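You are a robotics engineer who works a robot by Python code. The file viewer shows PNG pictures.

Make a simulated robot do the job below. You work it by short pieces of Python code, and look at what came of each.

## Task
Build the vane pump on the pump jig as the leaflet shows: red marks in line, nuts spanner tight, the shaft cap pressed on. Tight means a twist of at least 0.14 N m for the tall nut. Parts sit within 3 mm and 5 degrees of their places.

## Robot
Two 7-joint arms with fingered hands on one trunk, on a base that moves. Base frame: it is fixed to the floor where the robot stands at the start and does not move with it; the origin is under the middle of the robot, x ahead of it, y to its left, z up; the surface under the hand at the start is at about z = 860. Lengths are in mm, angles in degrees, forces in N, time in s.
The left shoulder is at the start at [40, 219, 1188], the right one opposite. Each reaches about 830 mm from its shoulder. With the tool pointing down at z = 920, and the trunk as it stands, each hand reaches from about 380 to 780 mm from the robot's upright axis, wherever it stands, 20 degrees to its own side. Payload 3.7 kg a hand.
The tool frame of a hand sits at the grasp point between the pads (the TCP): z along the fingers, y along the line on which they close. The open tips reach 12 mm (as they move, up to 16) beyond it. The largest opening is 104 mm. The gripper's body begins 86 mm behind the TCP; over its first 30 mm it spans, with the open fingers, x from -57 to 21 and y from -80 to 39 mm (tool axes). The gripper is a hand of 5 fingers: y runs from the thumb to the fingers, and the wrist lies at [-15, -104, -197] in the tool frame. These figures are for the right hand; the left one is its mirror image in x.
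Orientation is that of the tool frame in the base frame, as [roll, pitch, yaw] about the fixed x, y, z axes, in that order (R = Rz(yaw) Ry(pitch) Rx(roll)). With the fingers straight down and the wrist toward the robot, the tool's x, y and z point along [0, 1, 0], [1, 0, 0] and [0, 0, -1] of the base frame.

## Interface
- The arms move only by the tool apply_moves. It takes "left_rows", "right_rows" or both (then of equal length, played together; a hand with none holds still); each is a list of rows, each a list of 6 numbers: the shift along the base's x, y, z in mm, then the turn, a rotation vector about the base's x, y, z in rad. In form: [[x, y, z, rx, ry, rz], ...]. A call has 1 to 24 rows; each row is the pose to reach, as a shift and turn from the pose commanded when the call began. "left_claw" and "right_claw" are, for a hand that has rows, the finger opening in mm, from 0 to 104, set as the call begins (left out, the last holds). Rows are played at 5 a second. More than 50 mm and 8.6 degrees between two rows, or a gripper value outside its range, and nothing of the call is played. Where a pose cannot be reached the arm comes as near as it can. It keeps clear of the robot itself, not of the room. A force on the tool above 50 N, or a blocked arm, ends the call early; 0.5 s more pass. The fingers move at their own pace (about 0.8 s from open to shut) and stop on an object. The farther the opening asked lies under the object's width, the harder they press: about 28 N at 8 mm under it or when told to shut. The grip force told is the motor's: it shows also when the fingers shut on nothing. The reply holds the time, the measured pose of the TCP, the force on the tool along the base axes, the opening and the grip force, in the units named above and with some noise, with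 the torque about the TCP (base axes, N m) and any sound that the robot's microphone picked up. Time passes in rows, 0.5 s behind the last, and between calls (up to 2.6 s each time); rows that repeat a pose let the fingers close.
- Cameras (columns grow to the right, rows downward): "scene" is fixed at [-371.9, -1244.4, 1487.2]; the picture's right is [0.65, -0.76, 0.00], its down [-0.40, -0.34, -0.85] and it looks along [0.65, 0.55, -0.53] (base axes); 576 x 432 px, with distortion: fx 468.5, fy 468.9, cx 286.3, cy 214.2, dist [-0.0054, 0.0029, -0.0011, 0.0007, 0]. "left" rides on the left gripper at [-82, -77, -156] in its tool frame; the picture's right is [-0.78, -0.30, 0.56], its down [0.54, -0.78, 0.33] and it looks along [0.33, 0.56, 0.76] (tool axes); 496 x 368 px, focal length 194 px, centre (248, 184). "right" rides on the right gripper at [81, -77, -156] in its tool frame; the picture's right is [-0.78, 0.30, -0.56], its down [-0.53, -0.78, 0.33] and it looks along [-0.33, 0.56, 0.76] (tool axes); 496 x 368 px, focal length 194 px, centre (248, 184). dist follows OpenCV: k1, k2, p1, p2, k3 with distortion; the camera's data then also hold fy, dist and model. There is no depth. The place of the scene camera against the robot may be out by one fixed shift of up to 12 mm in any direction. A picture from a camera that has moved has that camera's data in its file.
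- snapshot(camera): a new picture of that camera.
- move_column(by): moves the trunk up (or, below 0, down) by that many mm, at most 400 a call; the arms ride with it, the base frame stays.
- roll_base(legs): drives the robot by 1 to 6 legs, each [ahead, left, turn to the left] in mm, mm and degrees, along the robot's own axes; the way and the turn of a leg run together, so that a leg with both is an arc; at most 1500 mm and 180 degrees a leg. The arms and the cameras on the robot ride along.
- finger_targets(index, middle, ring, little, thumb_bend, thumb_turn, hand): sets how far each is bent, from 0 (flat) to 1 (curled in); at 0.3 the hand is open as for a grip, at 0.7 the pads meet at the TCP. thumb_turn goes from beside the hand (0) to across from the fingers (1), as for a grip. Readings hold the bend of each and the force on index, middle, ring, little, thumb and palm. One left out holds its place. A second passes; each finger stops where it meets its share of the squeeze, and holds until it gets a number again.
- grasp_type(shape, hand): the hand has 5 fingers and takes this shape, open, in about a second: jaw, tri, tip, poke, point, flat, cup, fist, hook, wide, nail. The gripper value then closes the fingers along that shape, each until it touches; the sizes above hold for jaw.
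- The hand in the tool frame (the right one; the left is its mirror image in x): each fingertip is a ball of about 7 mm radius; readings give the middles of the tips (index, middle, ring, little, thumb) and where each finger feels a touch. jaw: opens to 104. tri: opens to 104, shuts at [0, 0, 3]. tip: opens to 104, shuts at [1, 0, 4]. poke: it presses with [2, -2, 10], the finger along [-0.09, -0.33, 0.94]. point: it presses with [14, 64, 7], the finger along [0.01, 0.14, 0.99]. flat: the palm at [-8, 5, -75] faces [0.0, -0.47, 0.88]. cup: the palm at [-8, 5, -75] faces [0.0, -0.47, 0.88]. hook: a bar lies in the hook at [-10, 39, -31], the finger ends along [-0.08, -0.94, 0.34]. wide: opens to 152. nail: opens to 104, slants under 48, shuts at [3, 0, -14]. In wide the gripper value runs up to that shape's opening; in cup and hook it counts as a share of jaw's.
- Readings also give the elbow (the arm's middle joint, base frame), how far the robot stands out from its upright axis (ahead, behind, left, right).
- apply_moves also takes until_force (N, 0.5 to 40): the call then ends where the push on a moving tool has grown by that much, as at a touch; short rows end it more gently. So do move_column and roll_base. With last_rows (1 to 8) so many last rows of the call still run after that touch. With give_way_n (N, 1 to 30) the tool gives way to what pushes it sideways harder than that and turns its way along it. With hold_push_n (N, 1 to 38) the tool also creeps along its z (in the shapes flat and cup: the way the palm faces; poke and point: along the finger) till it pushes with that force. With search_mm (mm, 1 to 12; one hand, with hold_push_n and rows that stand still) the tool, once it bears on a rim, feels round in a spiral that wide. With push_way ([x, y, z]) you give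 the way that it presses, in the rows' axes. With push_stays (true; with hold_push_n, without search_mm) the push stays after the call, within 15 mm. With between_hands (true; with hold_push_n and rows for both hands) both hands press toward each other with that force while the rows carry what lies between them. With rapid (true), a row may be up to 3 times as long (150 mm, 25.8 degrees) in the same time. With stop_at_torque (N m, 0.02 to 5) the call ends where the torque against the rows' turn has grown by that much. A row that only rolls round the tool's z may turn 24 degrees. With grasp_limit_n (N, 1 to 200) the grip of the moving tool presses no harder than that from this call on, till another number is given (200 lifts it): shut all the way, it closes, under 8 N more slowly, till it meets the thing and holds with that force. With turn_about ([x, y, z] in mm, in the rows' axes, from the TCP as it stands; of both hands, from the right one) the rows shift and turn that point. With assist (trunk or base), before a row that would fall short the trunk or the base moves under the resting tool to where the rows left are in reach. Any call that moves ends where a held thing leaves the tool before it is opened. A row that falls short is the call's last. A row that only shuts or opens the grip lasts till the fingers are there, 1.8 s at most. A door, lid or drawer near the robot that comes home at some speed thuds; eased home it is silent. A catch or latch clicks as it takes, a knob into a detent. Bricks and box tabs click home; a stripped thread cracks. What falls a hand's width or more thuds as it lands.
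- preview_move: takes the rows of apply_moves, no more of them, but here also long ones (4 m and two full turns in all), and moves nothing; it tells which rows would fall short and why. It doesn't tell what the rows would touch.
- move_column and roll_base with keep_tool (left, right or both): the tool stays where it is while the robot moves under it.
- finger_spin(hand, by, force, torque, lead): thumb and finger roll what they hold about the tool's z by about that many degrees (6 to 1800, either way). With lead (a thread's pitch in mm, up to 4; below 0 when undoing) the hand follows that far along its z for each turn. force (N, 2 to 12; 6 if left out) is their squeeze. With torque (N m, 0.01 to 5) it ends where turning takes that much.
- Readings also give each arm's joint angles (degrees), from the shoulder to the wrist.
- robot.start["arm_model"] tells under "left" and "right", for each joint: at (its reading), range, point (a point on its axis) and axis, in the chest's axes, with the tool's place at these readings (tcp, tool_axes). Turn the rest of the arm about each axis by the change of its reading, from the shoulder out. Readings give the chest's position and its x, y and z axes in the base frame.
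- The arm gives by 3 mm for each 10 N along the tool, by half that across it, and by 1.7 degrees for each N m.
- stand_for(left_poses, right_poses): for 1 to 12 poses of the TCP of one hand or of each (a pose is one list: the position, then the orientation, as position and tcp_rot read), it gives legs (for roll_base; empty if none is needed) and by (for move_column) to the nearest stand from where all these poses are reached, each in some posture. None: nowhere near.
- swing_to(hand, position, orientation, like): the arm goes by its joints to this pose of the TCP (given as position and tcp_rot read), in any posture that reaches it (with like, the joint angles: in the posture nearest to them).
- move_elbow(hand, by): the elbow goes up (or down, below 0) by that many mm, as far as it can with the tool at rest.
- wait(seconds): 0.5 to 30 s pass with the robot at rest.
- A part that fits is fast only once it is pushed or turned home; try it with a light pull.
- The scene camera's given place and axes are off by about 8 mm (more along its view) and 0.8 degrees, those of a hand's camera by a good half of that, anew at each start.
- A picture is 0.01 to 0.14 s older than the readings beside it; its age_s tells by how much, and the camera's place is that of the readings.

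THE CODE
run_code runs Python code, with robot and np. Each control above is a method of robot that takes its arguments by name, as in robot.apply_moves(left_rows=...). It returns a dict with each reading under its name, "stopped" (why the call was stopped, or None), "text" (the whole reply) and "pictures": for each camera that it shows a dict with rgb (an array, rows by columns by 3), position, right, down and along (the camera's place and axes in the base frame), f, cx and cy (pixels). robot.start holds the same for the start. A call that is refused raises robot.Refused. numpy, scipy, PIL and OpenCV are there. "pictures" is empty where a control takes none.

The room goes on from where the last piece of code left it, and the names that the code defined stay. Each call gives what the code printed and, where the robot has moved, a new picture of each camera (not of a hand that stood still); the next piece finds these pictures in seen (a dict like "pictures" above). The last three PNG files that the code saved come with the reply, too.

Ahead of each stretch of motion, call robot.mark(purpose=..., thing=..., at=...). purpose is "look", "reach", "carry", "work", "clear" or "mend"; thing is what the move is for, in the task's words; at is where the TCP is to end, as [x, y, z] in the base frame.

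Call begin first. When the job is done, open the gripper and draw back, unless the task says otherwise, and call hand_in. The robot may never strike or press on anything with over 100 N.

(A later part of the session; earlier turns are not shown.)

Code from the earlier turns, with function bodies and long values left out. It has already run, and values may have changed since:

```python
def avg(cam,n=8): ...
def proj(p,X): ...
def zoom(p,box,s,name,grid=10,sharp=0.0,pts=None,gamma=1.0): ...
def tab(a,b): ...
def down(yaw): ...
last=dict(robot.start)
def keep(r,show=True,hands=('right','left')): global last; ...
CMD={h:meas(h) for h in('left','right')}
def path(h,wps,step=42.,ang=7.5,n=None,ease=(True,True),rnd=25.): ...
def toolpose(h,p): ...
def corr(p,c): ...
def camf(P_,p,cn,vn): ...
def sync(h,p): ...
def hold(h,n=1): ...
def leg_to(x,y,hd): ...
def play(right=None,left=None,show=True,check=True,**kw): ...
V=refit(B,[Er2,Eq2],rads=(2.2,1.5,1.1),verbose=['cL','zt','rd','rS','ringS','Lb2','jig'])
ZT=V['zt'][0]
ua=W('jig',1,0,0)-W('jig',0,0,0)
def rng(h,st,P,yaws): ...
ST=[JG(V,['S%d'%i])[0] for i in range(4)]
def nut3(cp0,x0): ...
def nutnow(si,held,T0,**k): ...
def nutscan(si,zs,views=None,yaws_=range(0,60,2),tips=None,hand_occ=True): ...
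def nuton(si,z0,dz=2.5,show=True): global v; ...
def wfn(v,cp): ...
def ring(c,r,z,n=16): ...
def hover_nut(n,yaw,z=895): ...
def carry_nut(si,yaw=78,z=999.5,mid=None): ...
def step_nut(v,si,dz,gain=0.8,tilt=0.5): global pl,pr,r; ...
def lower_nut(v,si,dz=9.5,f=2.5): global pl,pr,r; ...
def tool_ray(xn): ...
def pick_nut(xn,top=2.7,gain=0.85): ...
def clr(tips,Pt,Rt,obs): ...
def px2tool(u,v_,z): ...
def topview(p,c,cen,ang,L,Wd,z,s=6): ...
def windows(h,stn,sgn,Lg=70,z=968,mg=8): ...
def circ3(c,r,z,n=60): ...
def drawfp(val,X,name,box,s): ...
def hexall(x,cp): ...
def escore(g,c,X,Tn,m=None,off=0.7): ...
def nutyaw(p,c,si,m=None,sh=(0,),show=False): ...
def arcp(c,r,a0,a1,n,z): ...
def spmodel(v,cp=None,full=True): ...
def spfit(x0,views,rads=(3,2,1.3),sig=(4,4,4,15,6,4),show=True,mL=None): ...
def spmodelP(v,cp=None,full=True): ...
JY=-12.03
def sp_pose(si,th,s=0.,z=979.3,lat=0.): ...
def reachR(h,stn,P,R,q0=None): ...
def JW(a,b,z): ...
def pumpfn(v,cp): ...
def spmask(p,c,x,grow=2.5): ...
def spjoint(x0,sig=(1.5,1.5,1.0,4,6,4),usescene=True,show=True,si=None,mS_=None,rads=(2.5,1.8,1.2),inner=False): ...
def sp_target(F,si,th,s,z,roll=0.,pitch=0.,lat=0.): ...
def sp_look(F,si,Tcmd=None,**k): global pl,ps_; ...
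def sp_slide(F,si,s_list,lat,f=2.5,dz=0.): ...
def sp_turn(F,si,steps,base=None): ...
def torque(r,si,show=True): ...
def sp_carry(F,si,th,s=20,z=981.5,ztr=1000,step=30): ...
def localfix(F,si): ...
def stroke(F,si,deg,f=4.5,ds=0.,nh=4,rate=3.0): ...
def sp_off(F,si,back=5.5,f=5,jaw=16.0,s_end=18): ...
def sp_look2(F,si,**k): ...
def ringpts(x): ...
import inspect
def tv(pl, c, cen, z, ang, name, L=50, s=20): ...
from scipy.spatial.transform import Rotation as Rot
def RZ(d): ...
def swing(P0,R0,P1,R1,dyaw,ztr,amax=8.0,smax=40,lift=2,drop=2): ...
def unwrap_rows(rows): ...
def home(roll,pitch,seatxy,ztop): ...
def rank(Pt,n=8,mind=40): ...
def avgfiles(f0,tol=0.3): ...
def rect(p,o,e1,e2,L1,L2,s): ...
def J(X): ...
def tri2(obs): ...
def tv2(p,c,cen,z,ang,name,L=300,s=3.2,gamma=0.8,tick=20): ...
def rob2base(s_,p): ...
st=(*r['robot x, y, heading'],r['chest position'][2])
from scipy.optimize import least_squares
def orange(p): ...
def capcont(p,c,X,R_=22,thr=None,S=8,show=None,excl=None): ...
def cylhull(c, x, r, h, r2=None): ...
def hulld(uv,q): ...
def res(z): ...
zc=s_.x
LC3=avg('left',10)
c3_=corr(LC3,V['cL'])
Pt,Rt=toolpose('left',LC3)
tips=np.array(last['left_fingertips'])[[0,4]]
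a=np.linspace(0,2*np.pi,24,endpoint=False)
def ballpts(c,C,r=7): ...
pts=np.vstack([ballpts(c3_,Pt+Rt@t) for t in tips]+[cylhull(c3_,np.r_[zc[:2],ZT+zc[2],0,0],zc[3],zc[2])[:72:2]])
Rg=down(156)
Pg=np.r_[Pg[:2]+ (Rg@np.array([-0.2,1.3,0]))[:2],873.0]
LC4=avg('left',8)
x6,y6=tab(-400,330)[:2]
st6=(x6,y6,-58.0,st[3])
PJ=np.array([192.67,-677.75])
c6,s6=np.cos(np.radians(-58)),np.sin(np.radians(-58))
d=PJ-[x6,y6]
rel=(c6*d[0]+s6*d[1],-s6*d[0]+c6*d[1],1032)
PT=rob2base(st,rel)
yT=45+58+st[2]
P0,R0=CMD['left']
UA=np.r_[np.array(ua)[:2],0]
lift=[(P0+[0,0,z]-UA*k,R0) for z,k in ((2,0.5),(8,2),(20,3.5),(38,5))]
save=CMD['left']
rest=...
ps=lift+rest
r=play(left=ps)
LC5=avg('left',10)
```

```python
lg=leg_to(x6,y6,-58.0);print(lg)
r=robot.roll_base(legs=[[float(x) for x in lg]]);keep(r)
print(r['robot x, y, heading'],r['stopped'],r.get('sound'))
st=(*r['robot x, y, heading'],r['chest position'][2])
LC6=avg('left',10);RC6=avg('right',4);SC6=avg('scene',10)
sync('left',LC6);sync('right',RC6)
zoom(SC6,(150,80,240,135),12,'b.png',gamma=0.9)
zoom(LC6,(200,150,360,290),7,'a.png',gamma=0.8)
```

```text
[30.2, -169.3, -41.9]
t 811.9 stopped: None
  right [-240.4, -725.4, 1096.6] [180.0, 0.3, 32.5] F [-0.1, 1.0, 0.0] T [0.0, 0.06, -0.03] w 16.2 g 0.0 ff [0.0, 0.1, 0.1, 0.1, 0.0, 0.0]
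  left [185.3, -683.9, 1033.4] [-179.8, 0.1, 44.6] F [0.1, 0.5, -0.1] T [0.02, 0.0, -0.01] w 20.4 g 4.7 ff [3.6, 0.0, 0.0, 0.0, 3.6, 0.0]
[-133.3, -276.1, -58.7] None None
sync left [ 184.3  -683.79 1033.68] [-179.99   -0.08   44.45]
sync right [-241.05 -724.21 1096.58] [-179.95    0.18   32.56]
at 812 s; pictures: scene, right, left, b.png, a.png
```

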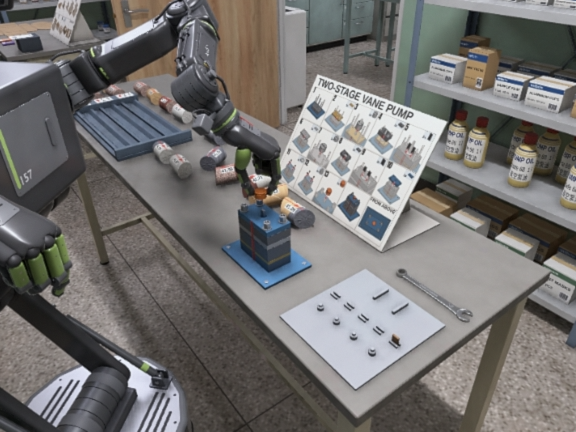

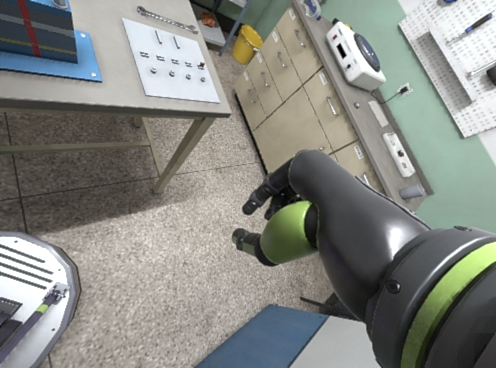

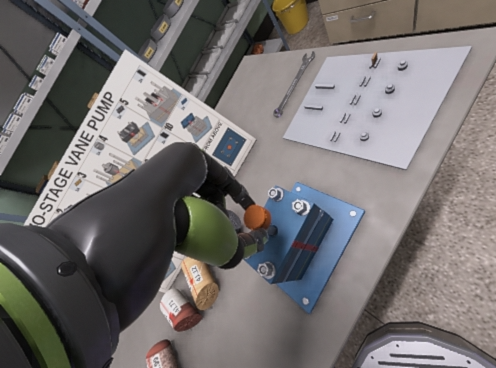

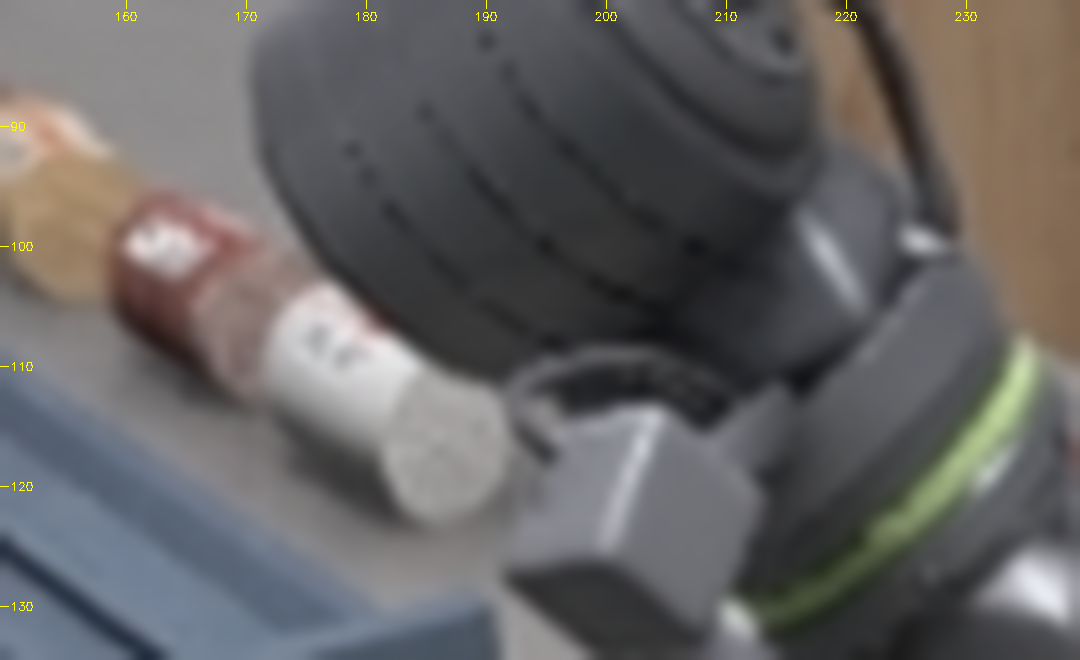

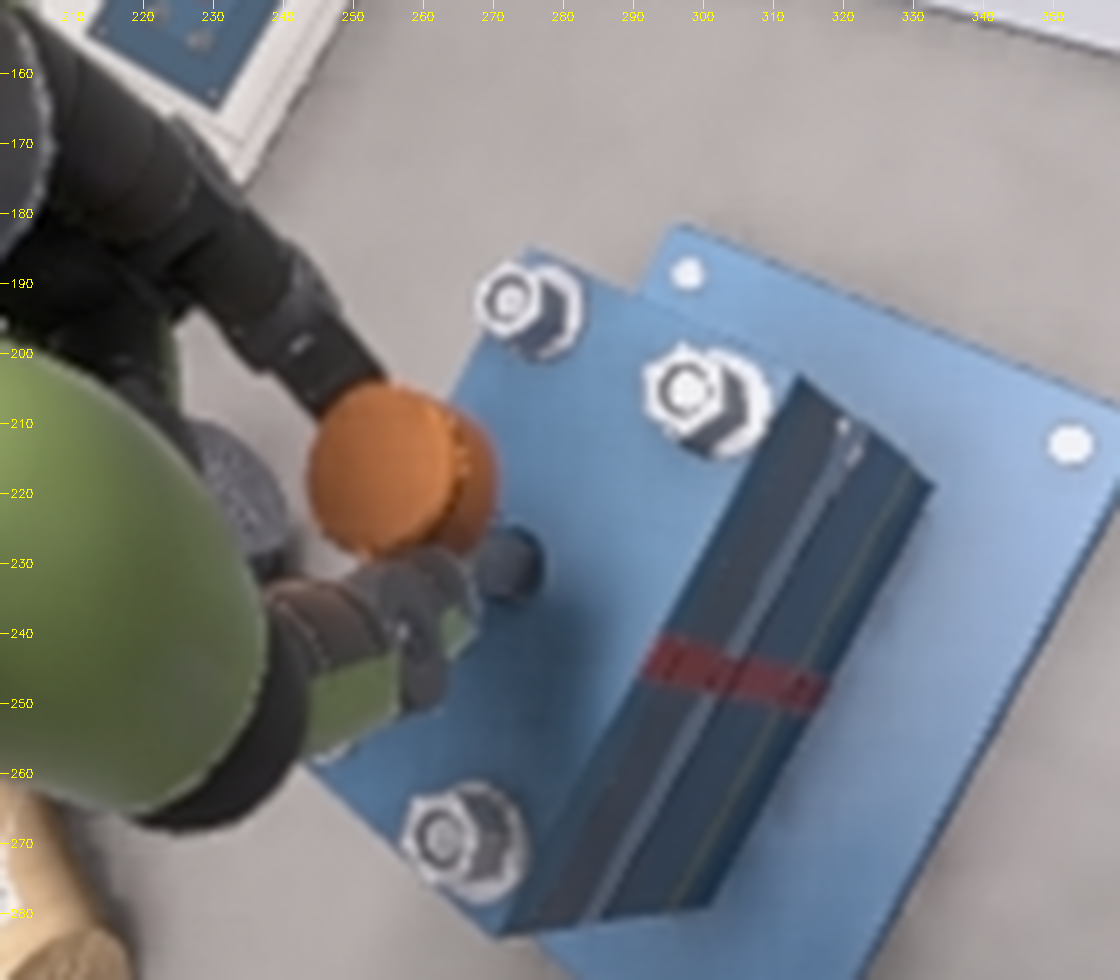

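```python
from scipy.ndimage import map_coordinates
def P2(c,P):
    uv=np.array(proj(c,np.atleast_2d(P)));return uv if uv.shape[-1]==2 else uv.T
def samp(p,uv):
    im=p['rgbf'];return np.stack([map_coordinates(im[...,k],[uv[...,1],uv[...,0]],order=3) for k in range(3)],-1)
def edgefind(p,uv,nr,rad=1.5):
    t=np.arange(-rad-0.5,rad+0.51,0.1)
    S=samp(p,uv[:,None,:]+t[None,:,None]*nr[:,None,:])
    G_=np.linalg.norm(S[:,10:]-S[:,:-10],axis=-1);tt=t[5:-5]
    k=G_.argmax(1);ok=(k>0)&(k<len(tt)-1)
    return uv+tt[k][:,None]*nr,G_.max(1)*ok
def circ3(x,r,dz,a):
    Rr=Rot.from_euler('xy',x[3:5],degrees=True).as_matrix()
    return np.stack([r*np.cos(a),r*np.sin(a),dz+0*a],1)@Rr.T+x[:3]
def toolcam(c,p):
    Pt,Rt=toolpose('left',p)
    Fl=np.diag([1,-1,-1.])   # tool frame flipped so that z is up
    M=Fl@Rt.T
    d=dict(c);d['position']=M@(c['position']-Pt)
    for k in('right','down','along'): d[k]=M@c[k]
    return d
def capfit(p,x0,r1=11.6,r2=11.2,h=13,free=(),sig=(1,1,1,8,8),name=None):
    c=toolcam(corr(p,V['cL']),p)
    az=np.arctan2(c['position'][1],c['position'][0])
    aT=np.radians(np.arange(0,360,7.5));aB=az+np.radians(np.arange(-75,76,6))
    z=np.r_[x0,r1,r2,h];z0=z.copy()
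    sg=np.r_[sig,[1 if 'r1' in free else .01,1 if 'r2' in free else .01,1.5 if 'h' in free else .01]]
    def pts(z,da=0): return P2(c,np.vstack([circ3(z,z[5],0,aT+da),circ3(z,z[6],-z[7],aB+da)]))
    for rad in (2,1.5,1,1):
        uv=pts(z);tg=pts(z,0.01)-uv;nr=np.stack([tg[:,1],-tg[:,0]],1);nr/=np.linalg.norm(nr,axis=1)[:,None]
        q,g=edgefind(p,uv,nr,rad)
        ok=(g>12)&~((uv[:,1]>227.5)&(uv[:,0]>252))&~((uv[:,1]>225)&(uv[:,0]>255)&(uv[:,0]<264))
        w=ok*np.minimum(g/30,1)
        s_=least_squares(lambda z:np.r_[w*((pts(z)-q)*nr).sum(1)/0.25,(z-z0)/sg],z,loss='soft_l1');z=s_.x
    cov=np.linalg.inv(s_.jac.T@s_.jac)
    print(np.round(z,2),'+-',np.round(np.sqrt(np.diag(cov)),2),'rms',np.round(np.sqrt(np.mean(s_.fun[:-8][ok]**2))*.25,2),ok.sum())
    if name: zoom(p,(236,197,278,239),22,name,pts=pts(z),gamma=0.8)
    return z
x0=np.array([-1.2,1.2,0,0,0.])
z5=capfit(LC5,x0,free=('r1','r2','h'),name='a.png')
z6=capfit(LC6,x0,free=('r1','r2','h'),name='b.png')
zoom(SC6,(243,178,283,222),22,'c.png',gamma=0.8)
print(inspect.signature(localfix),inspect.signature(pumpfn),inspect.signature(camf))
```

```text
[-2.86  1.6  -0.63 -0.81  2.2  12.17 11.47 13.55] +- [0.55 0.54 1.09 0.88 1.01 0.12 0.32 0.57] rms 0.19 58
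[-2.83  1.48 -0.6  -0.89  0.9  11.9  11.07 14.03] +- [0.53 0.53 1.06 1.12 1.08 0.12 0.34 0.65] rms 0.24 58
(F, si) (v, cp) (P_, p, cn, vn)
at 812 s; pictures: a.png, b.png, c.png
```

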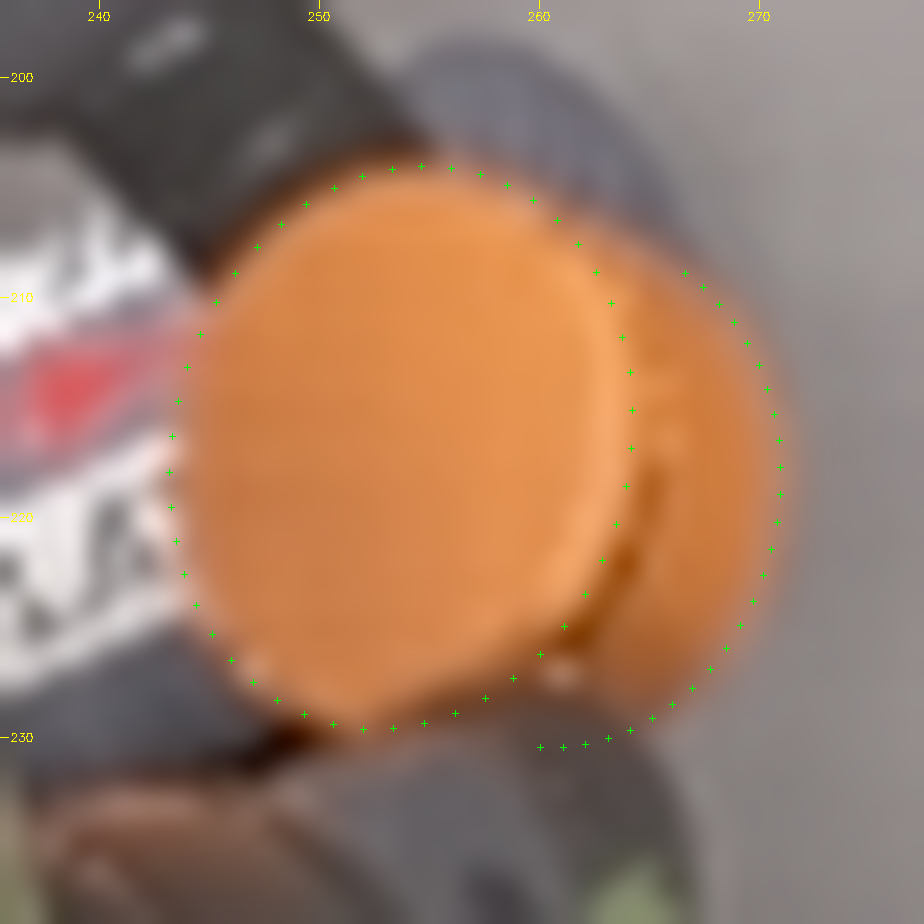

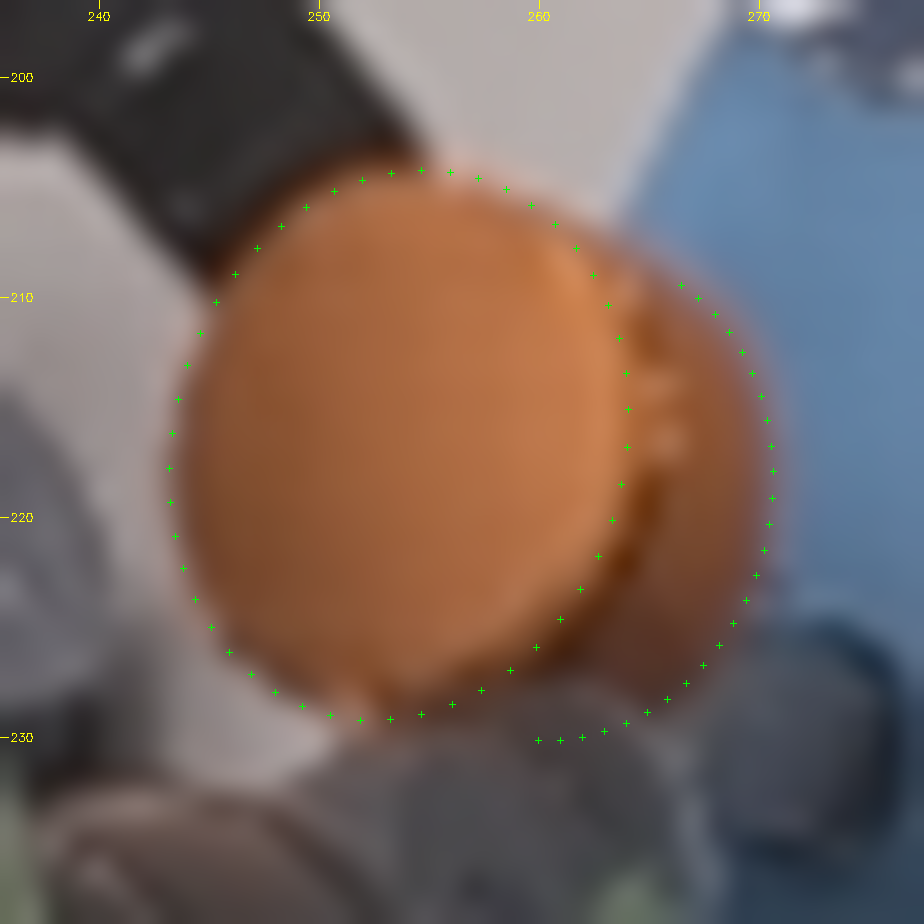

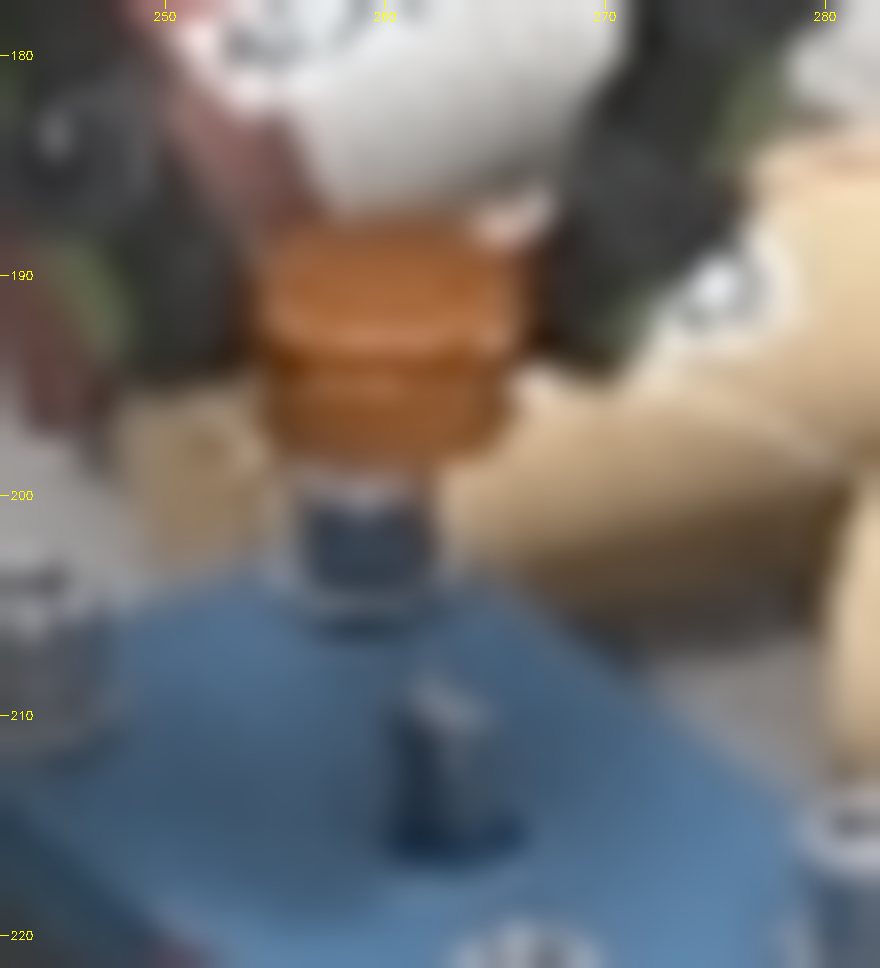

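```python
def ringc(p,c,C,r=3.7,search=3.0):
    a=np.radians(np.arange(0,360,15));cc=np.stack([np.cos(a),np.sin(a),0*a],1)
    base=[P2(c,C+k*cc) for k in (r,r+1.7,r-1.8)]
    best=None
    for st_,rg,c0 in ((0.5,search,None),(0.1,0.6,1)):
        g=np.arange(-rg,rg+1e-6,st_);D=np.stack(np.meshgrid(g,g),-1).reshape(-1,2)
        if c0: D=D+best
        L=[samp(p,b[None]+D[:,None]).mean((1,2)) for b in base]
        sc=0.65*L[1]+0.35*L[2]-L[0];k=sc.argmax();best=D[k]
    return P2(c,C)[0]+best,sc[k]
def discc(p,c,C,r=3.88,search=3.0):
    a=np.radians(np.arange(0,360,15));cc=np.stack([np.cos(a),np.sin(a),0*a],1)
    base=[P2(c,C+k*cc) for k in (r-1,r+1)]
    best=None
    for st_,rg,c0 in ((0.5,search,None),(0.1,0.6,1)):
        g=np.arange(-rg,rg+1e-6,st_);D=np.stack(np.meshgrid(g,g),-1).reshape(-1,2)
        if c0: D=D+best
        L=[samp(p,b[None]+D[:,None])[...,0].mean(1) for b in base]
        sc=L[0]-L[1];k=sc.argmax();best=D[k]
    return P2(c,C)[0]+best,sc[k]
def movecam(c,z):
    d=dict(c);Rr=Rot.from_rotvec(np.radians(z[3:6])).as_matrix();o=np.r_[PJ,975]
    d['position']=o+Rr@(c['position']-o)+z[:3]
    for k in('right','down','along'): d[k]=Rr@c[k]
    return d
def pumpcam(p,nuts=(0,1,2),screws=((-1,-1),(1,-1),(-1,1)),show=True):
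    c=corr(p,V['cL']);X=[];Q=[]
    for i in nuts:
        C=np.r_[ST[i][:2],981.0];q,s=ringc(p,c,C);X.append(C);Q.append(q)
        if show:print('nut',i,np.round(q-P2(c,C)[0],2),round(float(s)))
    for sa,sb in screws:
        C=np.array(JW(48.14*sa,73.13*sb,ZT+7.1));q,s=discc(p,c,C);X.append(C);Q.append(q)
        if show:print('screw',sa,sb,np.round(q-P2(c,C)[0],2),round(float(s)))
    X=np.array(X);Q=np.array(Q)
    s_=least_squares(lambda z:np.r_[(P2(movecam(c,z),X)-Q).ravel()/0.2,z[:3]/2.0,z[3:]/0.25],np.zeros(6),loss='soft_l1')
    print('cam shift',np.round(s_.x,2),'+-',np.round(np.sqrt(np.diag(np.linalg.inv(s_.jac.T@s_.jac))),2),'res',np.round(s_.fun[:-6]*0.2,2))
    return movecam(c,s_.x),s_.x
cP,dz=pumpcam(LC6)
def capworld(p,z,dz):
    Pt,Rt=toolpose('left',p);Rr=Rot.from_rotvec(np.radians(dz[3:6])).as_matrix();o=np.r_[PJ,975]
    Fl=np.diag([1,-1,-1.]);Rc_=Rr@Rt@Fl
    top=o+Rr@(Pt+Rt@Fl@z[:3]-o)+dz[:3]
    ax=Rc_@Rot.from_euler('xy',z[3:5],degrees=True).as_matrix()[:,2]
    return top,ax
top,ax=capworld(LC6,z6,dz);print(np.round(top,2),np.round(np.degrees(ax[:2]),1))
cs6=corr(SC6,V['cS'])
xs=np.r_[top,0,0];aa=np.radians(np.arange(0,360,15))
zoom(SC6,(243,178,283,222),22,'c.png',gamma=0.8,pts=P2(cs6,np.vstack([circ3(xs,12,0,aa),circ3(xs,11.2,-13.5,aa),np.r_[PJ,980][None],np.r_[PJ,966.7][None],circ3(np.r_[PJ,966.7,0,0],6.5,0,aa)])))
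```

```text
nut 0 [-0.4  0.4] 59
nut 1 [-0.3  0.7] 83
nut 2 [-0.1  0.7] 68
screw -1 -1 [-0.7  0.6] 85
screw 1 -1 [-0.5  0.4] 73
screw -1 1 [-0.9  0.4] 73
cam shift [-0.45 -0.74  0.42 -0.13  0.25  0.1 ] +- [0.27 0.14 0.5  0.11 0.13 0.11] res [-0.01  0.06  0.01  0.   -0.13 -0.12  0.    0.07  0.05  0.08  0.11 -0.11]
[ 181.06 -685.35 1033.56] [0.2 1.3]
at 812 s; pictures: c.png
```

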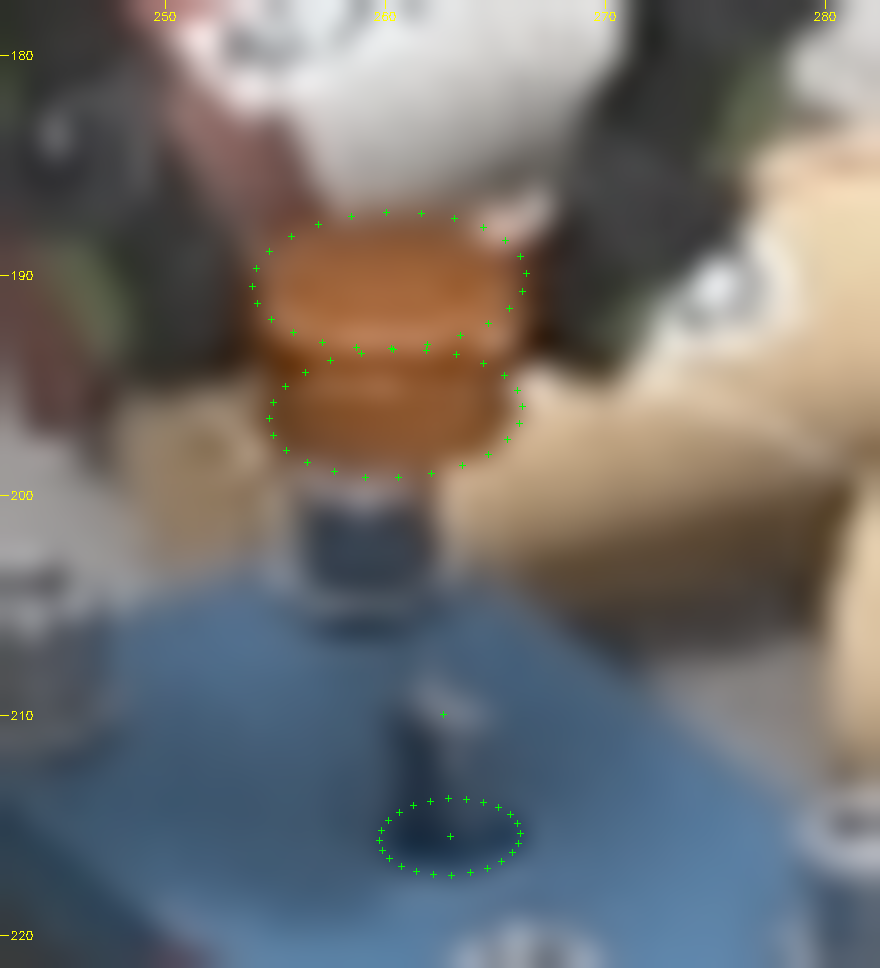

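```python
P0,R0=CMD['left']
dP=np.r_[PJ,997.5]-top
R1=Rot.from_euler('x',1.0,degrees=True).as_matrix()@R0
ps=path('left',[(P0+dP+[0,0,14],R1),(P0+dP,R1)],n=4,rnd=6)
print([np.round(p[0],1) for p in ps])
robot.mark(purpose='carry',thing='shaft cap',at=[float(x) for x in P0+dP-[0,0,15]])
r=play(left=ps,check=False)
LC7=avg('left',10);SC7=avg('scene',12)
z7=capfit(LC7,z6[:5],*z6[5:],free=('r1','r2','h'),name='a.png')
cP,dz=pumpcam(LC7)
top,ax=capworld(LC7,z7,dz);print(np.round(top,2),np.round(np.degrees(ax[:2]),1),'bottom off',np.round((top-13.5*ax)[:2]-PJ,2))
xs=np.r_[top,0,0]
zoom(SC7,(243,188,283,228),22,'c.png',gamma=0.8,pts=P2(cs6,np.vstack([circ3(xs,12,0,aa),circ3(xs,11.2,-13.5,aa)[12:],circ3(np.r_[PJ,966.7,0,0],6.5,0,aa)])))
zoom(LC7,(225,185,305,255),12,'b.png',gamma=0.7,pts=P2(cP,np.vstack([np.r_[PJ,980][None],circ3(np.r_[PJ,966.7,0,0],6.5,0,aa)])))
```

```text
[array([ 187.6, -681.6, 1027.4]), array([ 194.7, -677. , 1013.2]), array([ 195.9, -676.2, 1002.6]), array([ 195.9, -676.2,  997.6])]
t 813.6 stopped: None
  left [197.5, -673.9, 996.5] [-179.5, -0.5, 44.4] F [0.1, -0.2, -0.3] T [0.02, -0.01, -0.01] w 20.4 g 4.8 ff [3.6, 0.1, 0.0, 0.0, 3.6, 0.0]
  >> left joints allow a turn about the tool's z of: [180.0, -120.0]
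[-2.95  1.45 -0.6   0.27  1.91 12.18 10.68 15.45] +- [0.41 0.41 0.82 0.92 0.94 0.11 0.35 0.64] rms 0.23 57
nut 0 [0.6 1.4] 39
nut 1 [0.7 1.5] 97
nut 2 [0.7 1.3] 75
screw -1 -1 [0.2 1.1] 84
screw 1 -1 [0.1 1. ] 79
screw -1 1 [0.  1.3] 70
cam shift [ 0.7  -1.08  0.68 -0.16  0.17  0.  ] +- [0.21 0.12 0.37 0.1  0.11 0.1 ] res [-0.03  0.05  0.01 -0.04 -0.1  -0.04 -0.02  0.17  0.06 -0.01  0.12 -0.12]
[ 193.73 -676.17  995.94] [1.8 0.5] bottom off [0.65 1.46]
at 814 s; pictures: scene, left, a.png, c.png, b.png
```

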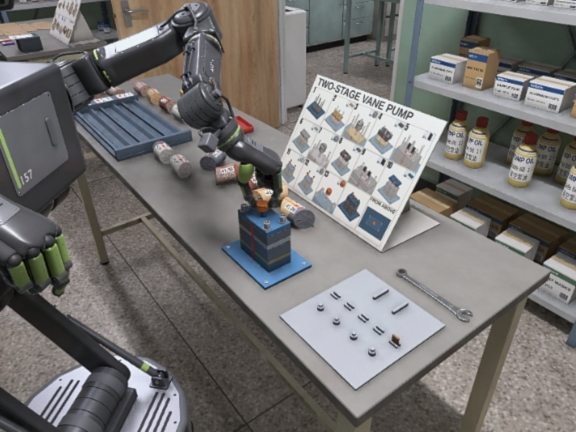

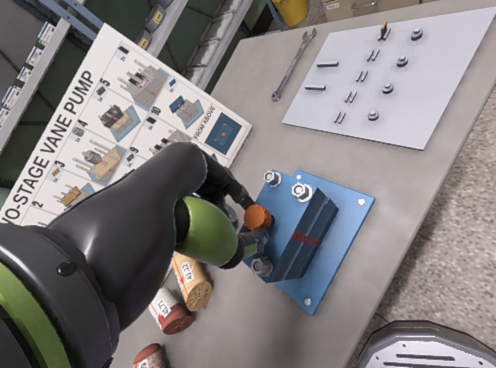

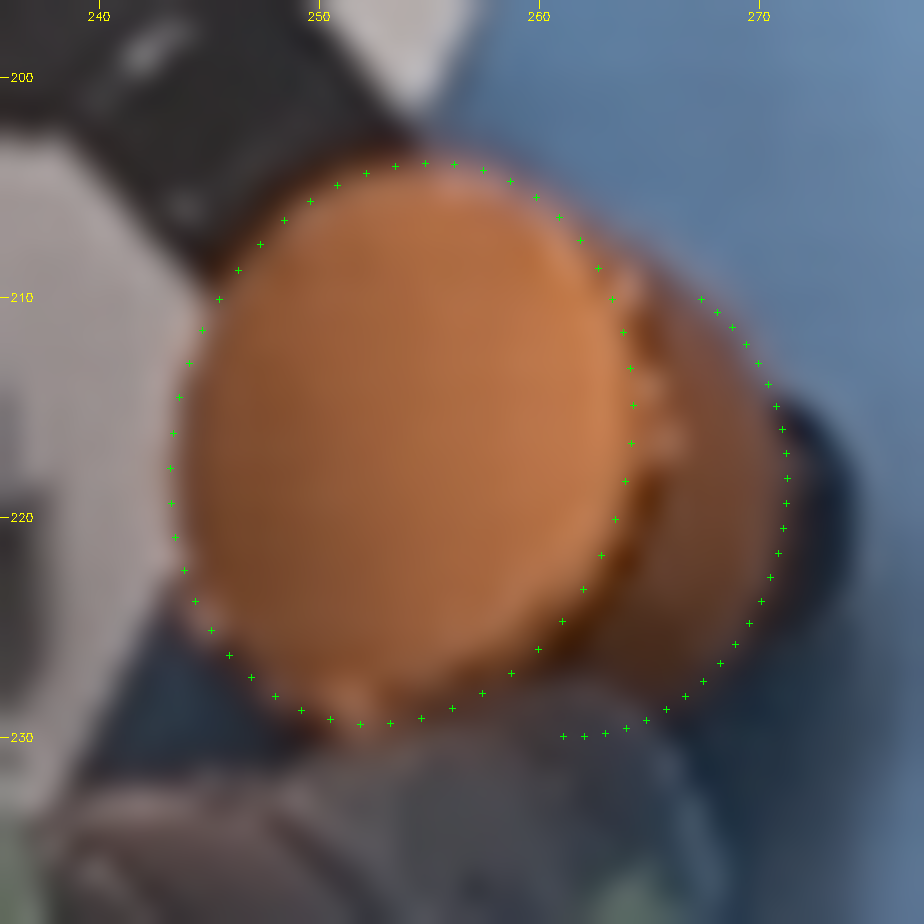

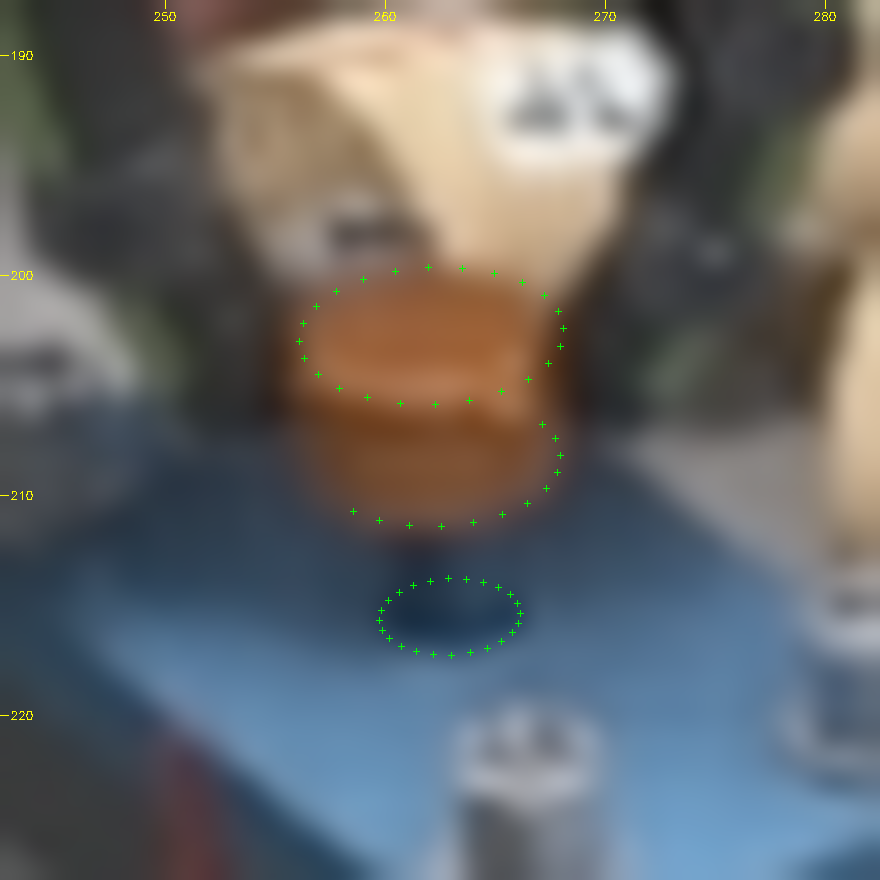

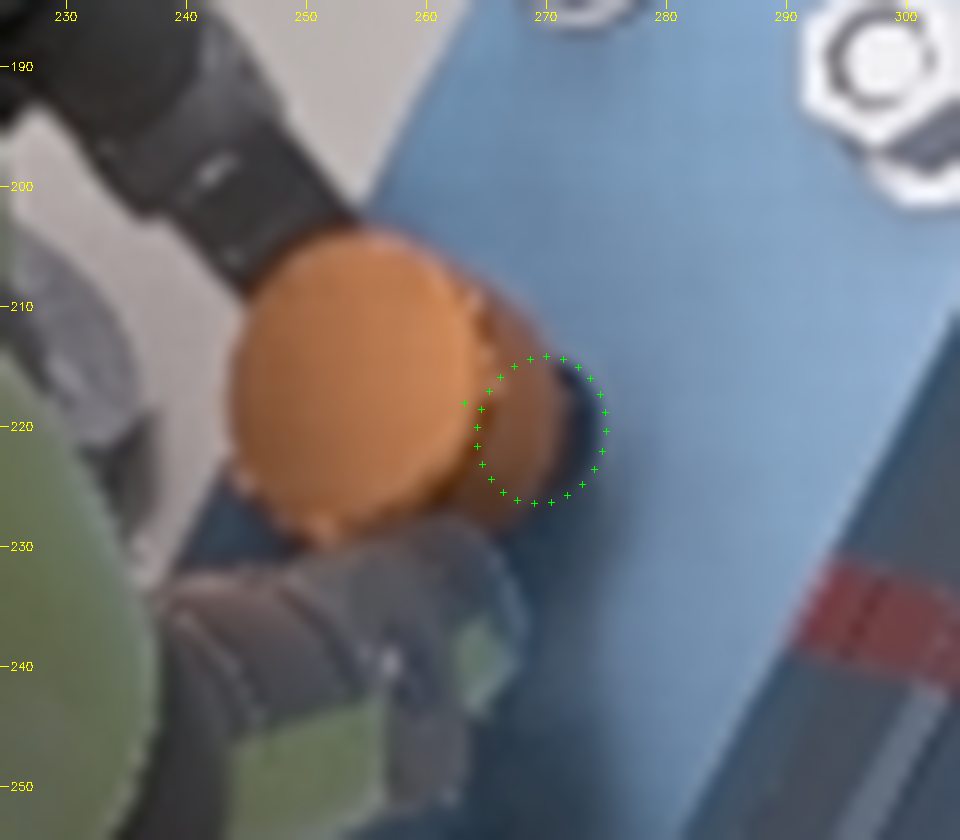

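```python
P0,R0=CMD['left']
Pc0=P0+[-0.8,-1.5,0]
ps=[(Pc0+[0,0,z],R0) for z in (0,-1.5,-4,-7,-10,-13,-15)]
r=play(left=ps,check=False,until_force=3)
print(r['left_fingertips'],r.get('left_touch'),r.get('sound'),CMD['left'][0]-Pc0)
def caplook(z,show=True,nuts=(0,1,2)):
    global LCk,SCk,cP,dz
    LCk=avg('left',10);SCk=avg('scene',12)
    z=capfit(LCk,z[:5],12.05,11.1,14,name='a.png' if show else None)
    cP,dz=pumpcam(LCk,show=False,nuts=nuts)
    top,ax=capworld(LCk,z,dz);print('top',np.round(top,2),'off',np.round(top[:2]-PJ,2),'tilt',np.round(np.degrees(ax[:2]),1),'bottom off',np.round((top-13.5*ax)[:2]-PJ,2))
    xs=np.r_[top,-np.degrees(ax[1]),np.degrees(ax[0])]
    zoom(SCk,(243,188,283,228),22,'c.png',gamma=0.8,pts=P2(cs6,np.vstack([circ3(xs,12,0,aa),circ3(xs,11.2,-13.5,aa)[12:]])))
    return z,top,ax
z8,top,ax=caplook(z7)
```

```text
t 815.4 stopped: None
  left [195.7, -675.3, 984.5] [-179.6, -0.5, 44.4] F [0.0, -0.6, 1.3] T [0.0, -0.01, 0.0] w 20.4 g 4.3 ff [3.9, 0.1, 0.0, 0.0, 3.3, 0.1]
  >> left joints allow a turn about the tool's z of: [210.0, -120.0]
[[-0.3, 14.7, 4.0], [8.0, -3.0, -56.9], [24.7, -5.1, -63.9], [36.2, -5.8, -68.7], [-0.7, -17.6, 2.6]] [[-0.7, 10.9, 3.4], None, None, None, [-2.1, -12.2, 1.9]] None [  0.   0. -15.]
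[-4.27  2.91  3.18  0.07  1.36 12.05 11.1  14.  ] +- [0.25 0.28 0.55 0.79 0.54 0.01 0.01 0.01] rms 0.24 59
cam shift [ 0.39 -0.75  0.88 -0.1   0.14  0.08] +- [0.23 0.12 0.37 0.1  0.11 0.1 ] res [ 0.04  0.1  -0.06 -0.05 -0.09 -0.16  0.02  0.35  0.01  0.06  0.11 -0.19]
top [ 191.12 -677.29  986.97] off [-1.55  0.46] tilt [1.1 0.2] bottom off [-1.81  0.4 ]
at 815 s; pictures: scene, left, a.png, c.png
```

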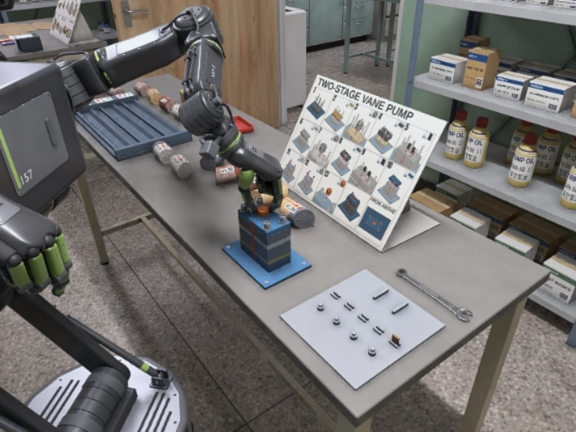

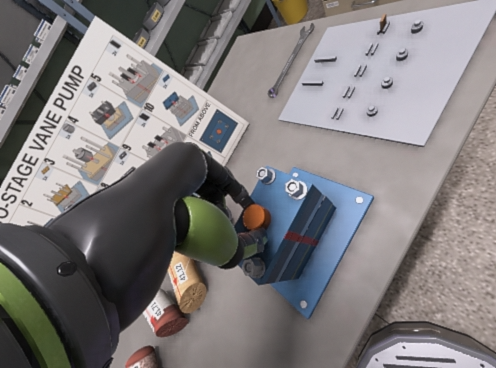

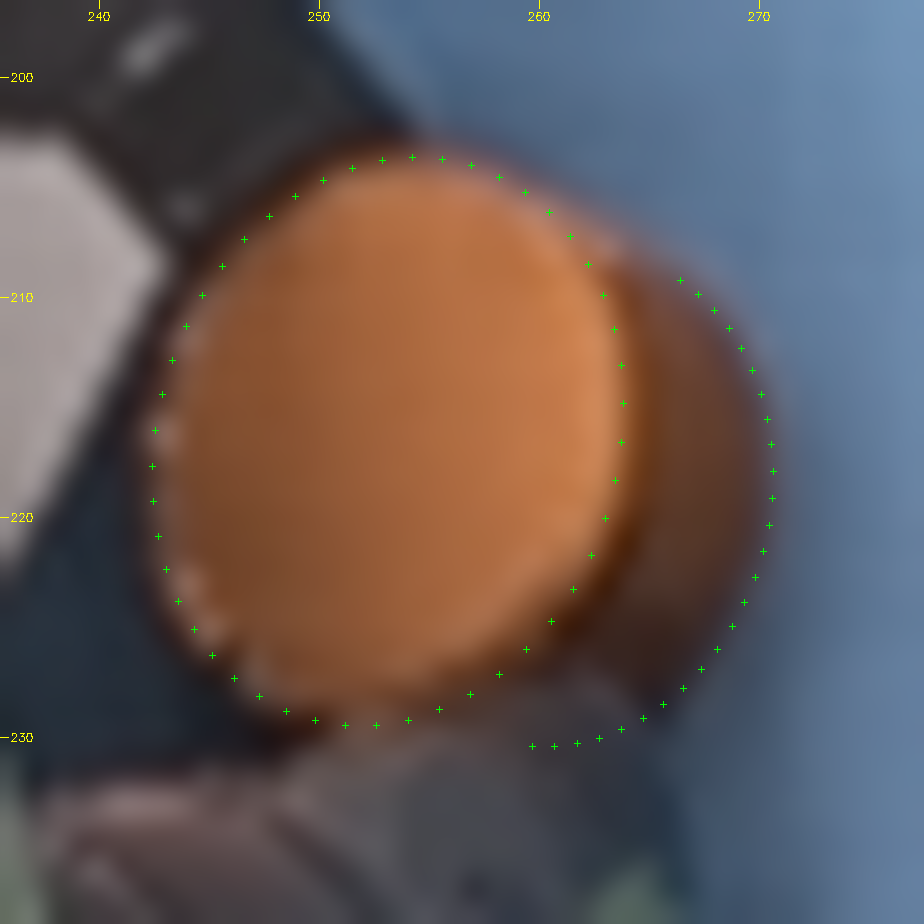

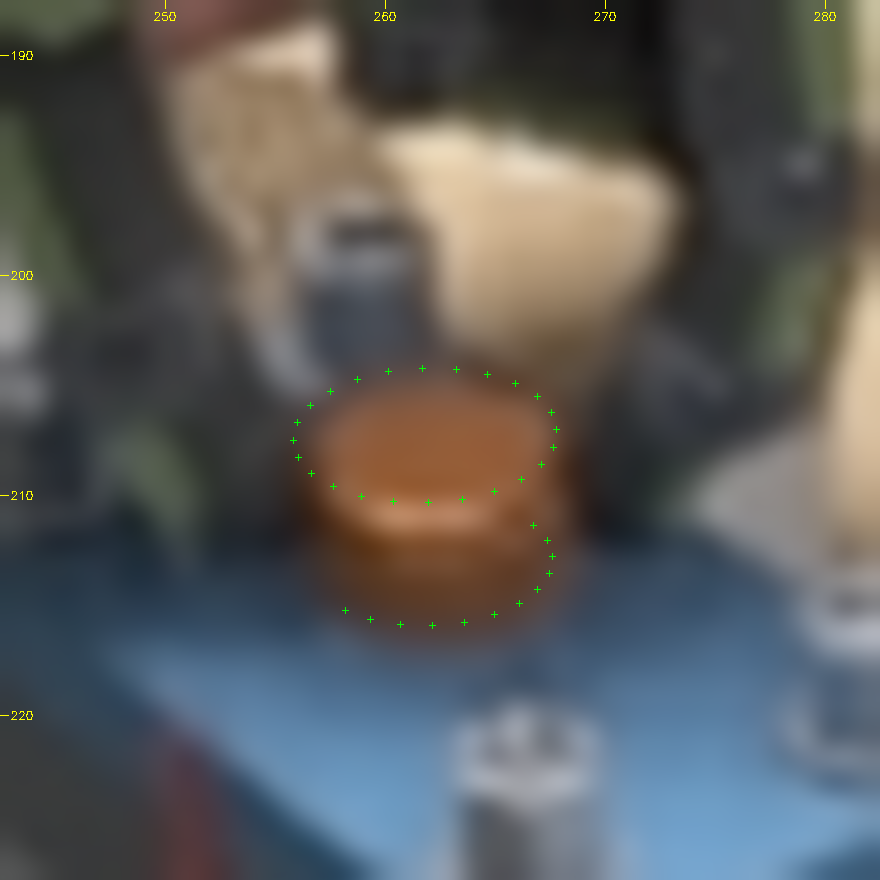

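```python
P0,R0=CMD['left']
robot.mark(purpose='clear',thing='shaft cap',at=[float(P0[0]),float(P0[1]),float(P0[2]+38)])
ps=[(P0+[0,0,z],R0) for z in (0.5,1,2,8,22,34,38)]
r=play(left=ps,check=False,left_claw=34)
robot.mark(purpose='reach',thing='shaft cap',at=[194.0,-677.0,994.0])
r=robot.grasp_type(shape='poke',hand='left');keep(r)
print(r['left_fingertips'],r['left_width'])
LC9=avg('left',10);SC9=avg('scene',16)
zoom(SC9,(243,178,283,228),20,'c.png',gamma=0.8)
zoom(LC9,(215,175,315,275),10,'a.png',gamma=0.7)
```

```text
t 817.7 stopped: None
  left [197.3, -676.5, 1020.8] [-179.6, -0.5, 44.4] F [0.7, 1.0, 1.3] T [-0.01, 0.02, 0.01] w 36.3 g 0.1 ff [0.1, 0.0, 0.0, 0.0, 0.1, 0.0]
  >> left joints allow a turn about the tool's z of: [170.0, -120.0]
t 819.3 stopped: None
  right [-240.5, -722.8, 1096.5] [-180.0, 0.1, 32.6] F [0.4, -0.4, 0.0] T [-0.01, 0.01, 0.01] w 16.2 g 0.1 ff [0.1, 0.1, 0.0, 0.1, 0.1, 0.1]
  left [197.2, -676.2, 1020.5] [-179.5, -0.5, 44.4] F [0.3, -0.7, 0.7] T [0.0, 0.0, 0.04] w 0.1 g 0.0 ff [0.1, 0.0, 0.0, 0.0, 0.0, 0.0]
[[-1.3, 3.5, 3.5], [9.8, -3.1, -42.9], [25.5, -7.4, -49.4], [37.7, -9.0, -56.0], [-10.7, 0.9, -39.3]] 0.1
at 819 s; pictures: scene, left, c.png, a.png
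```

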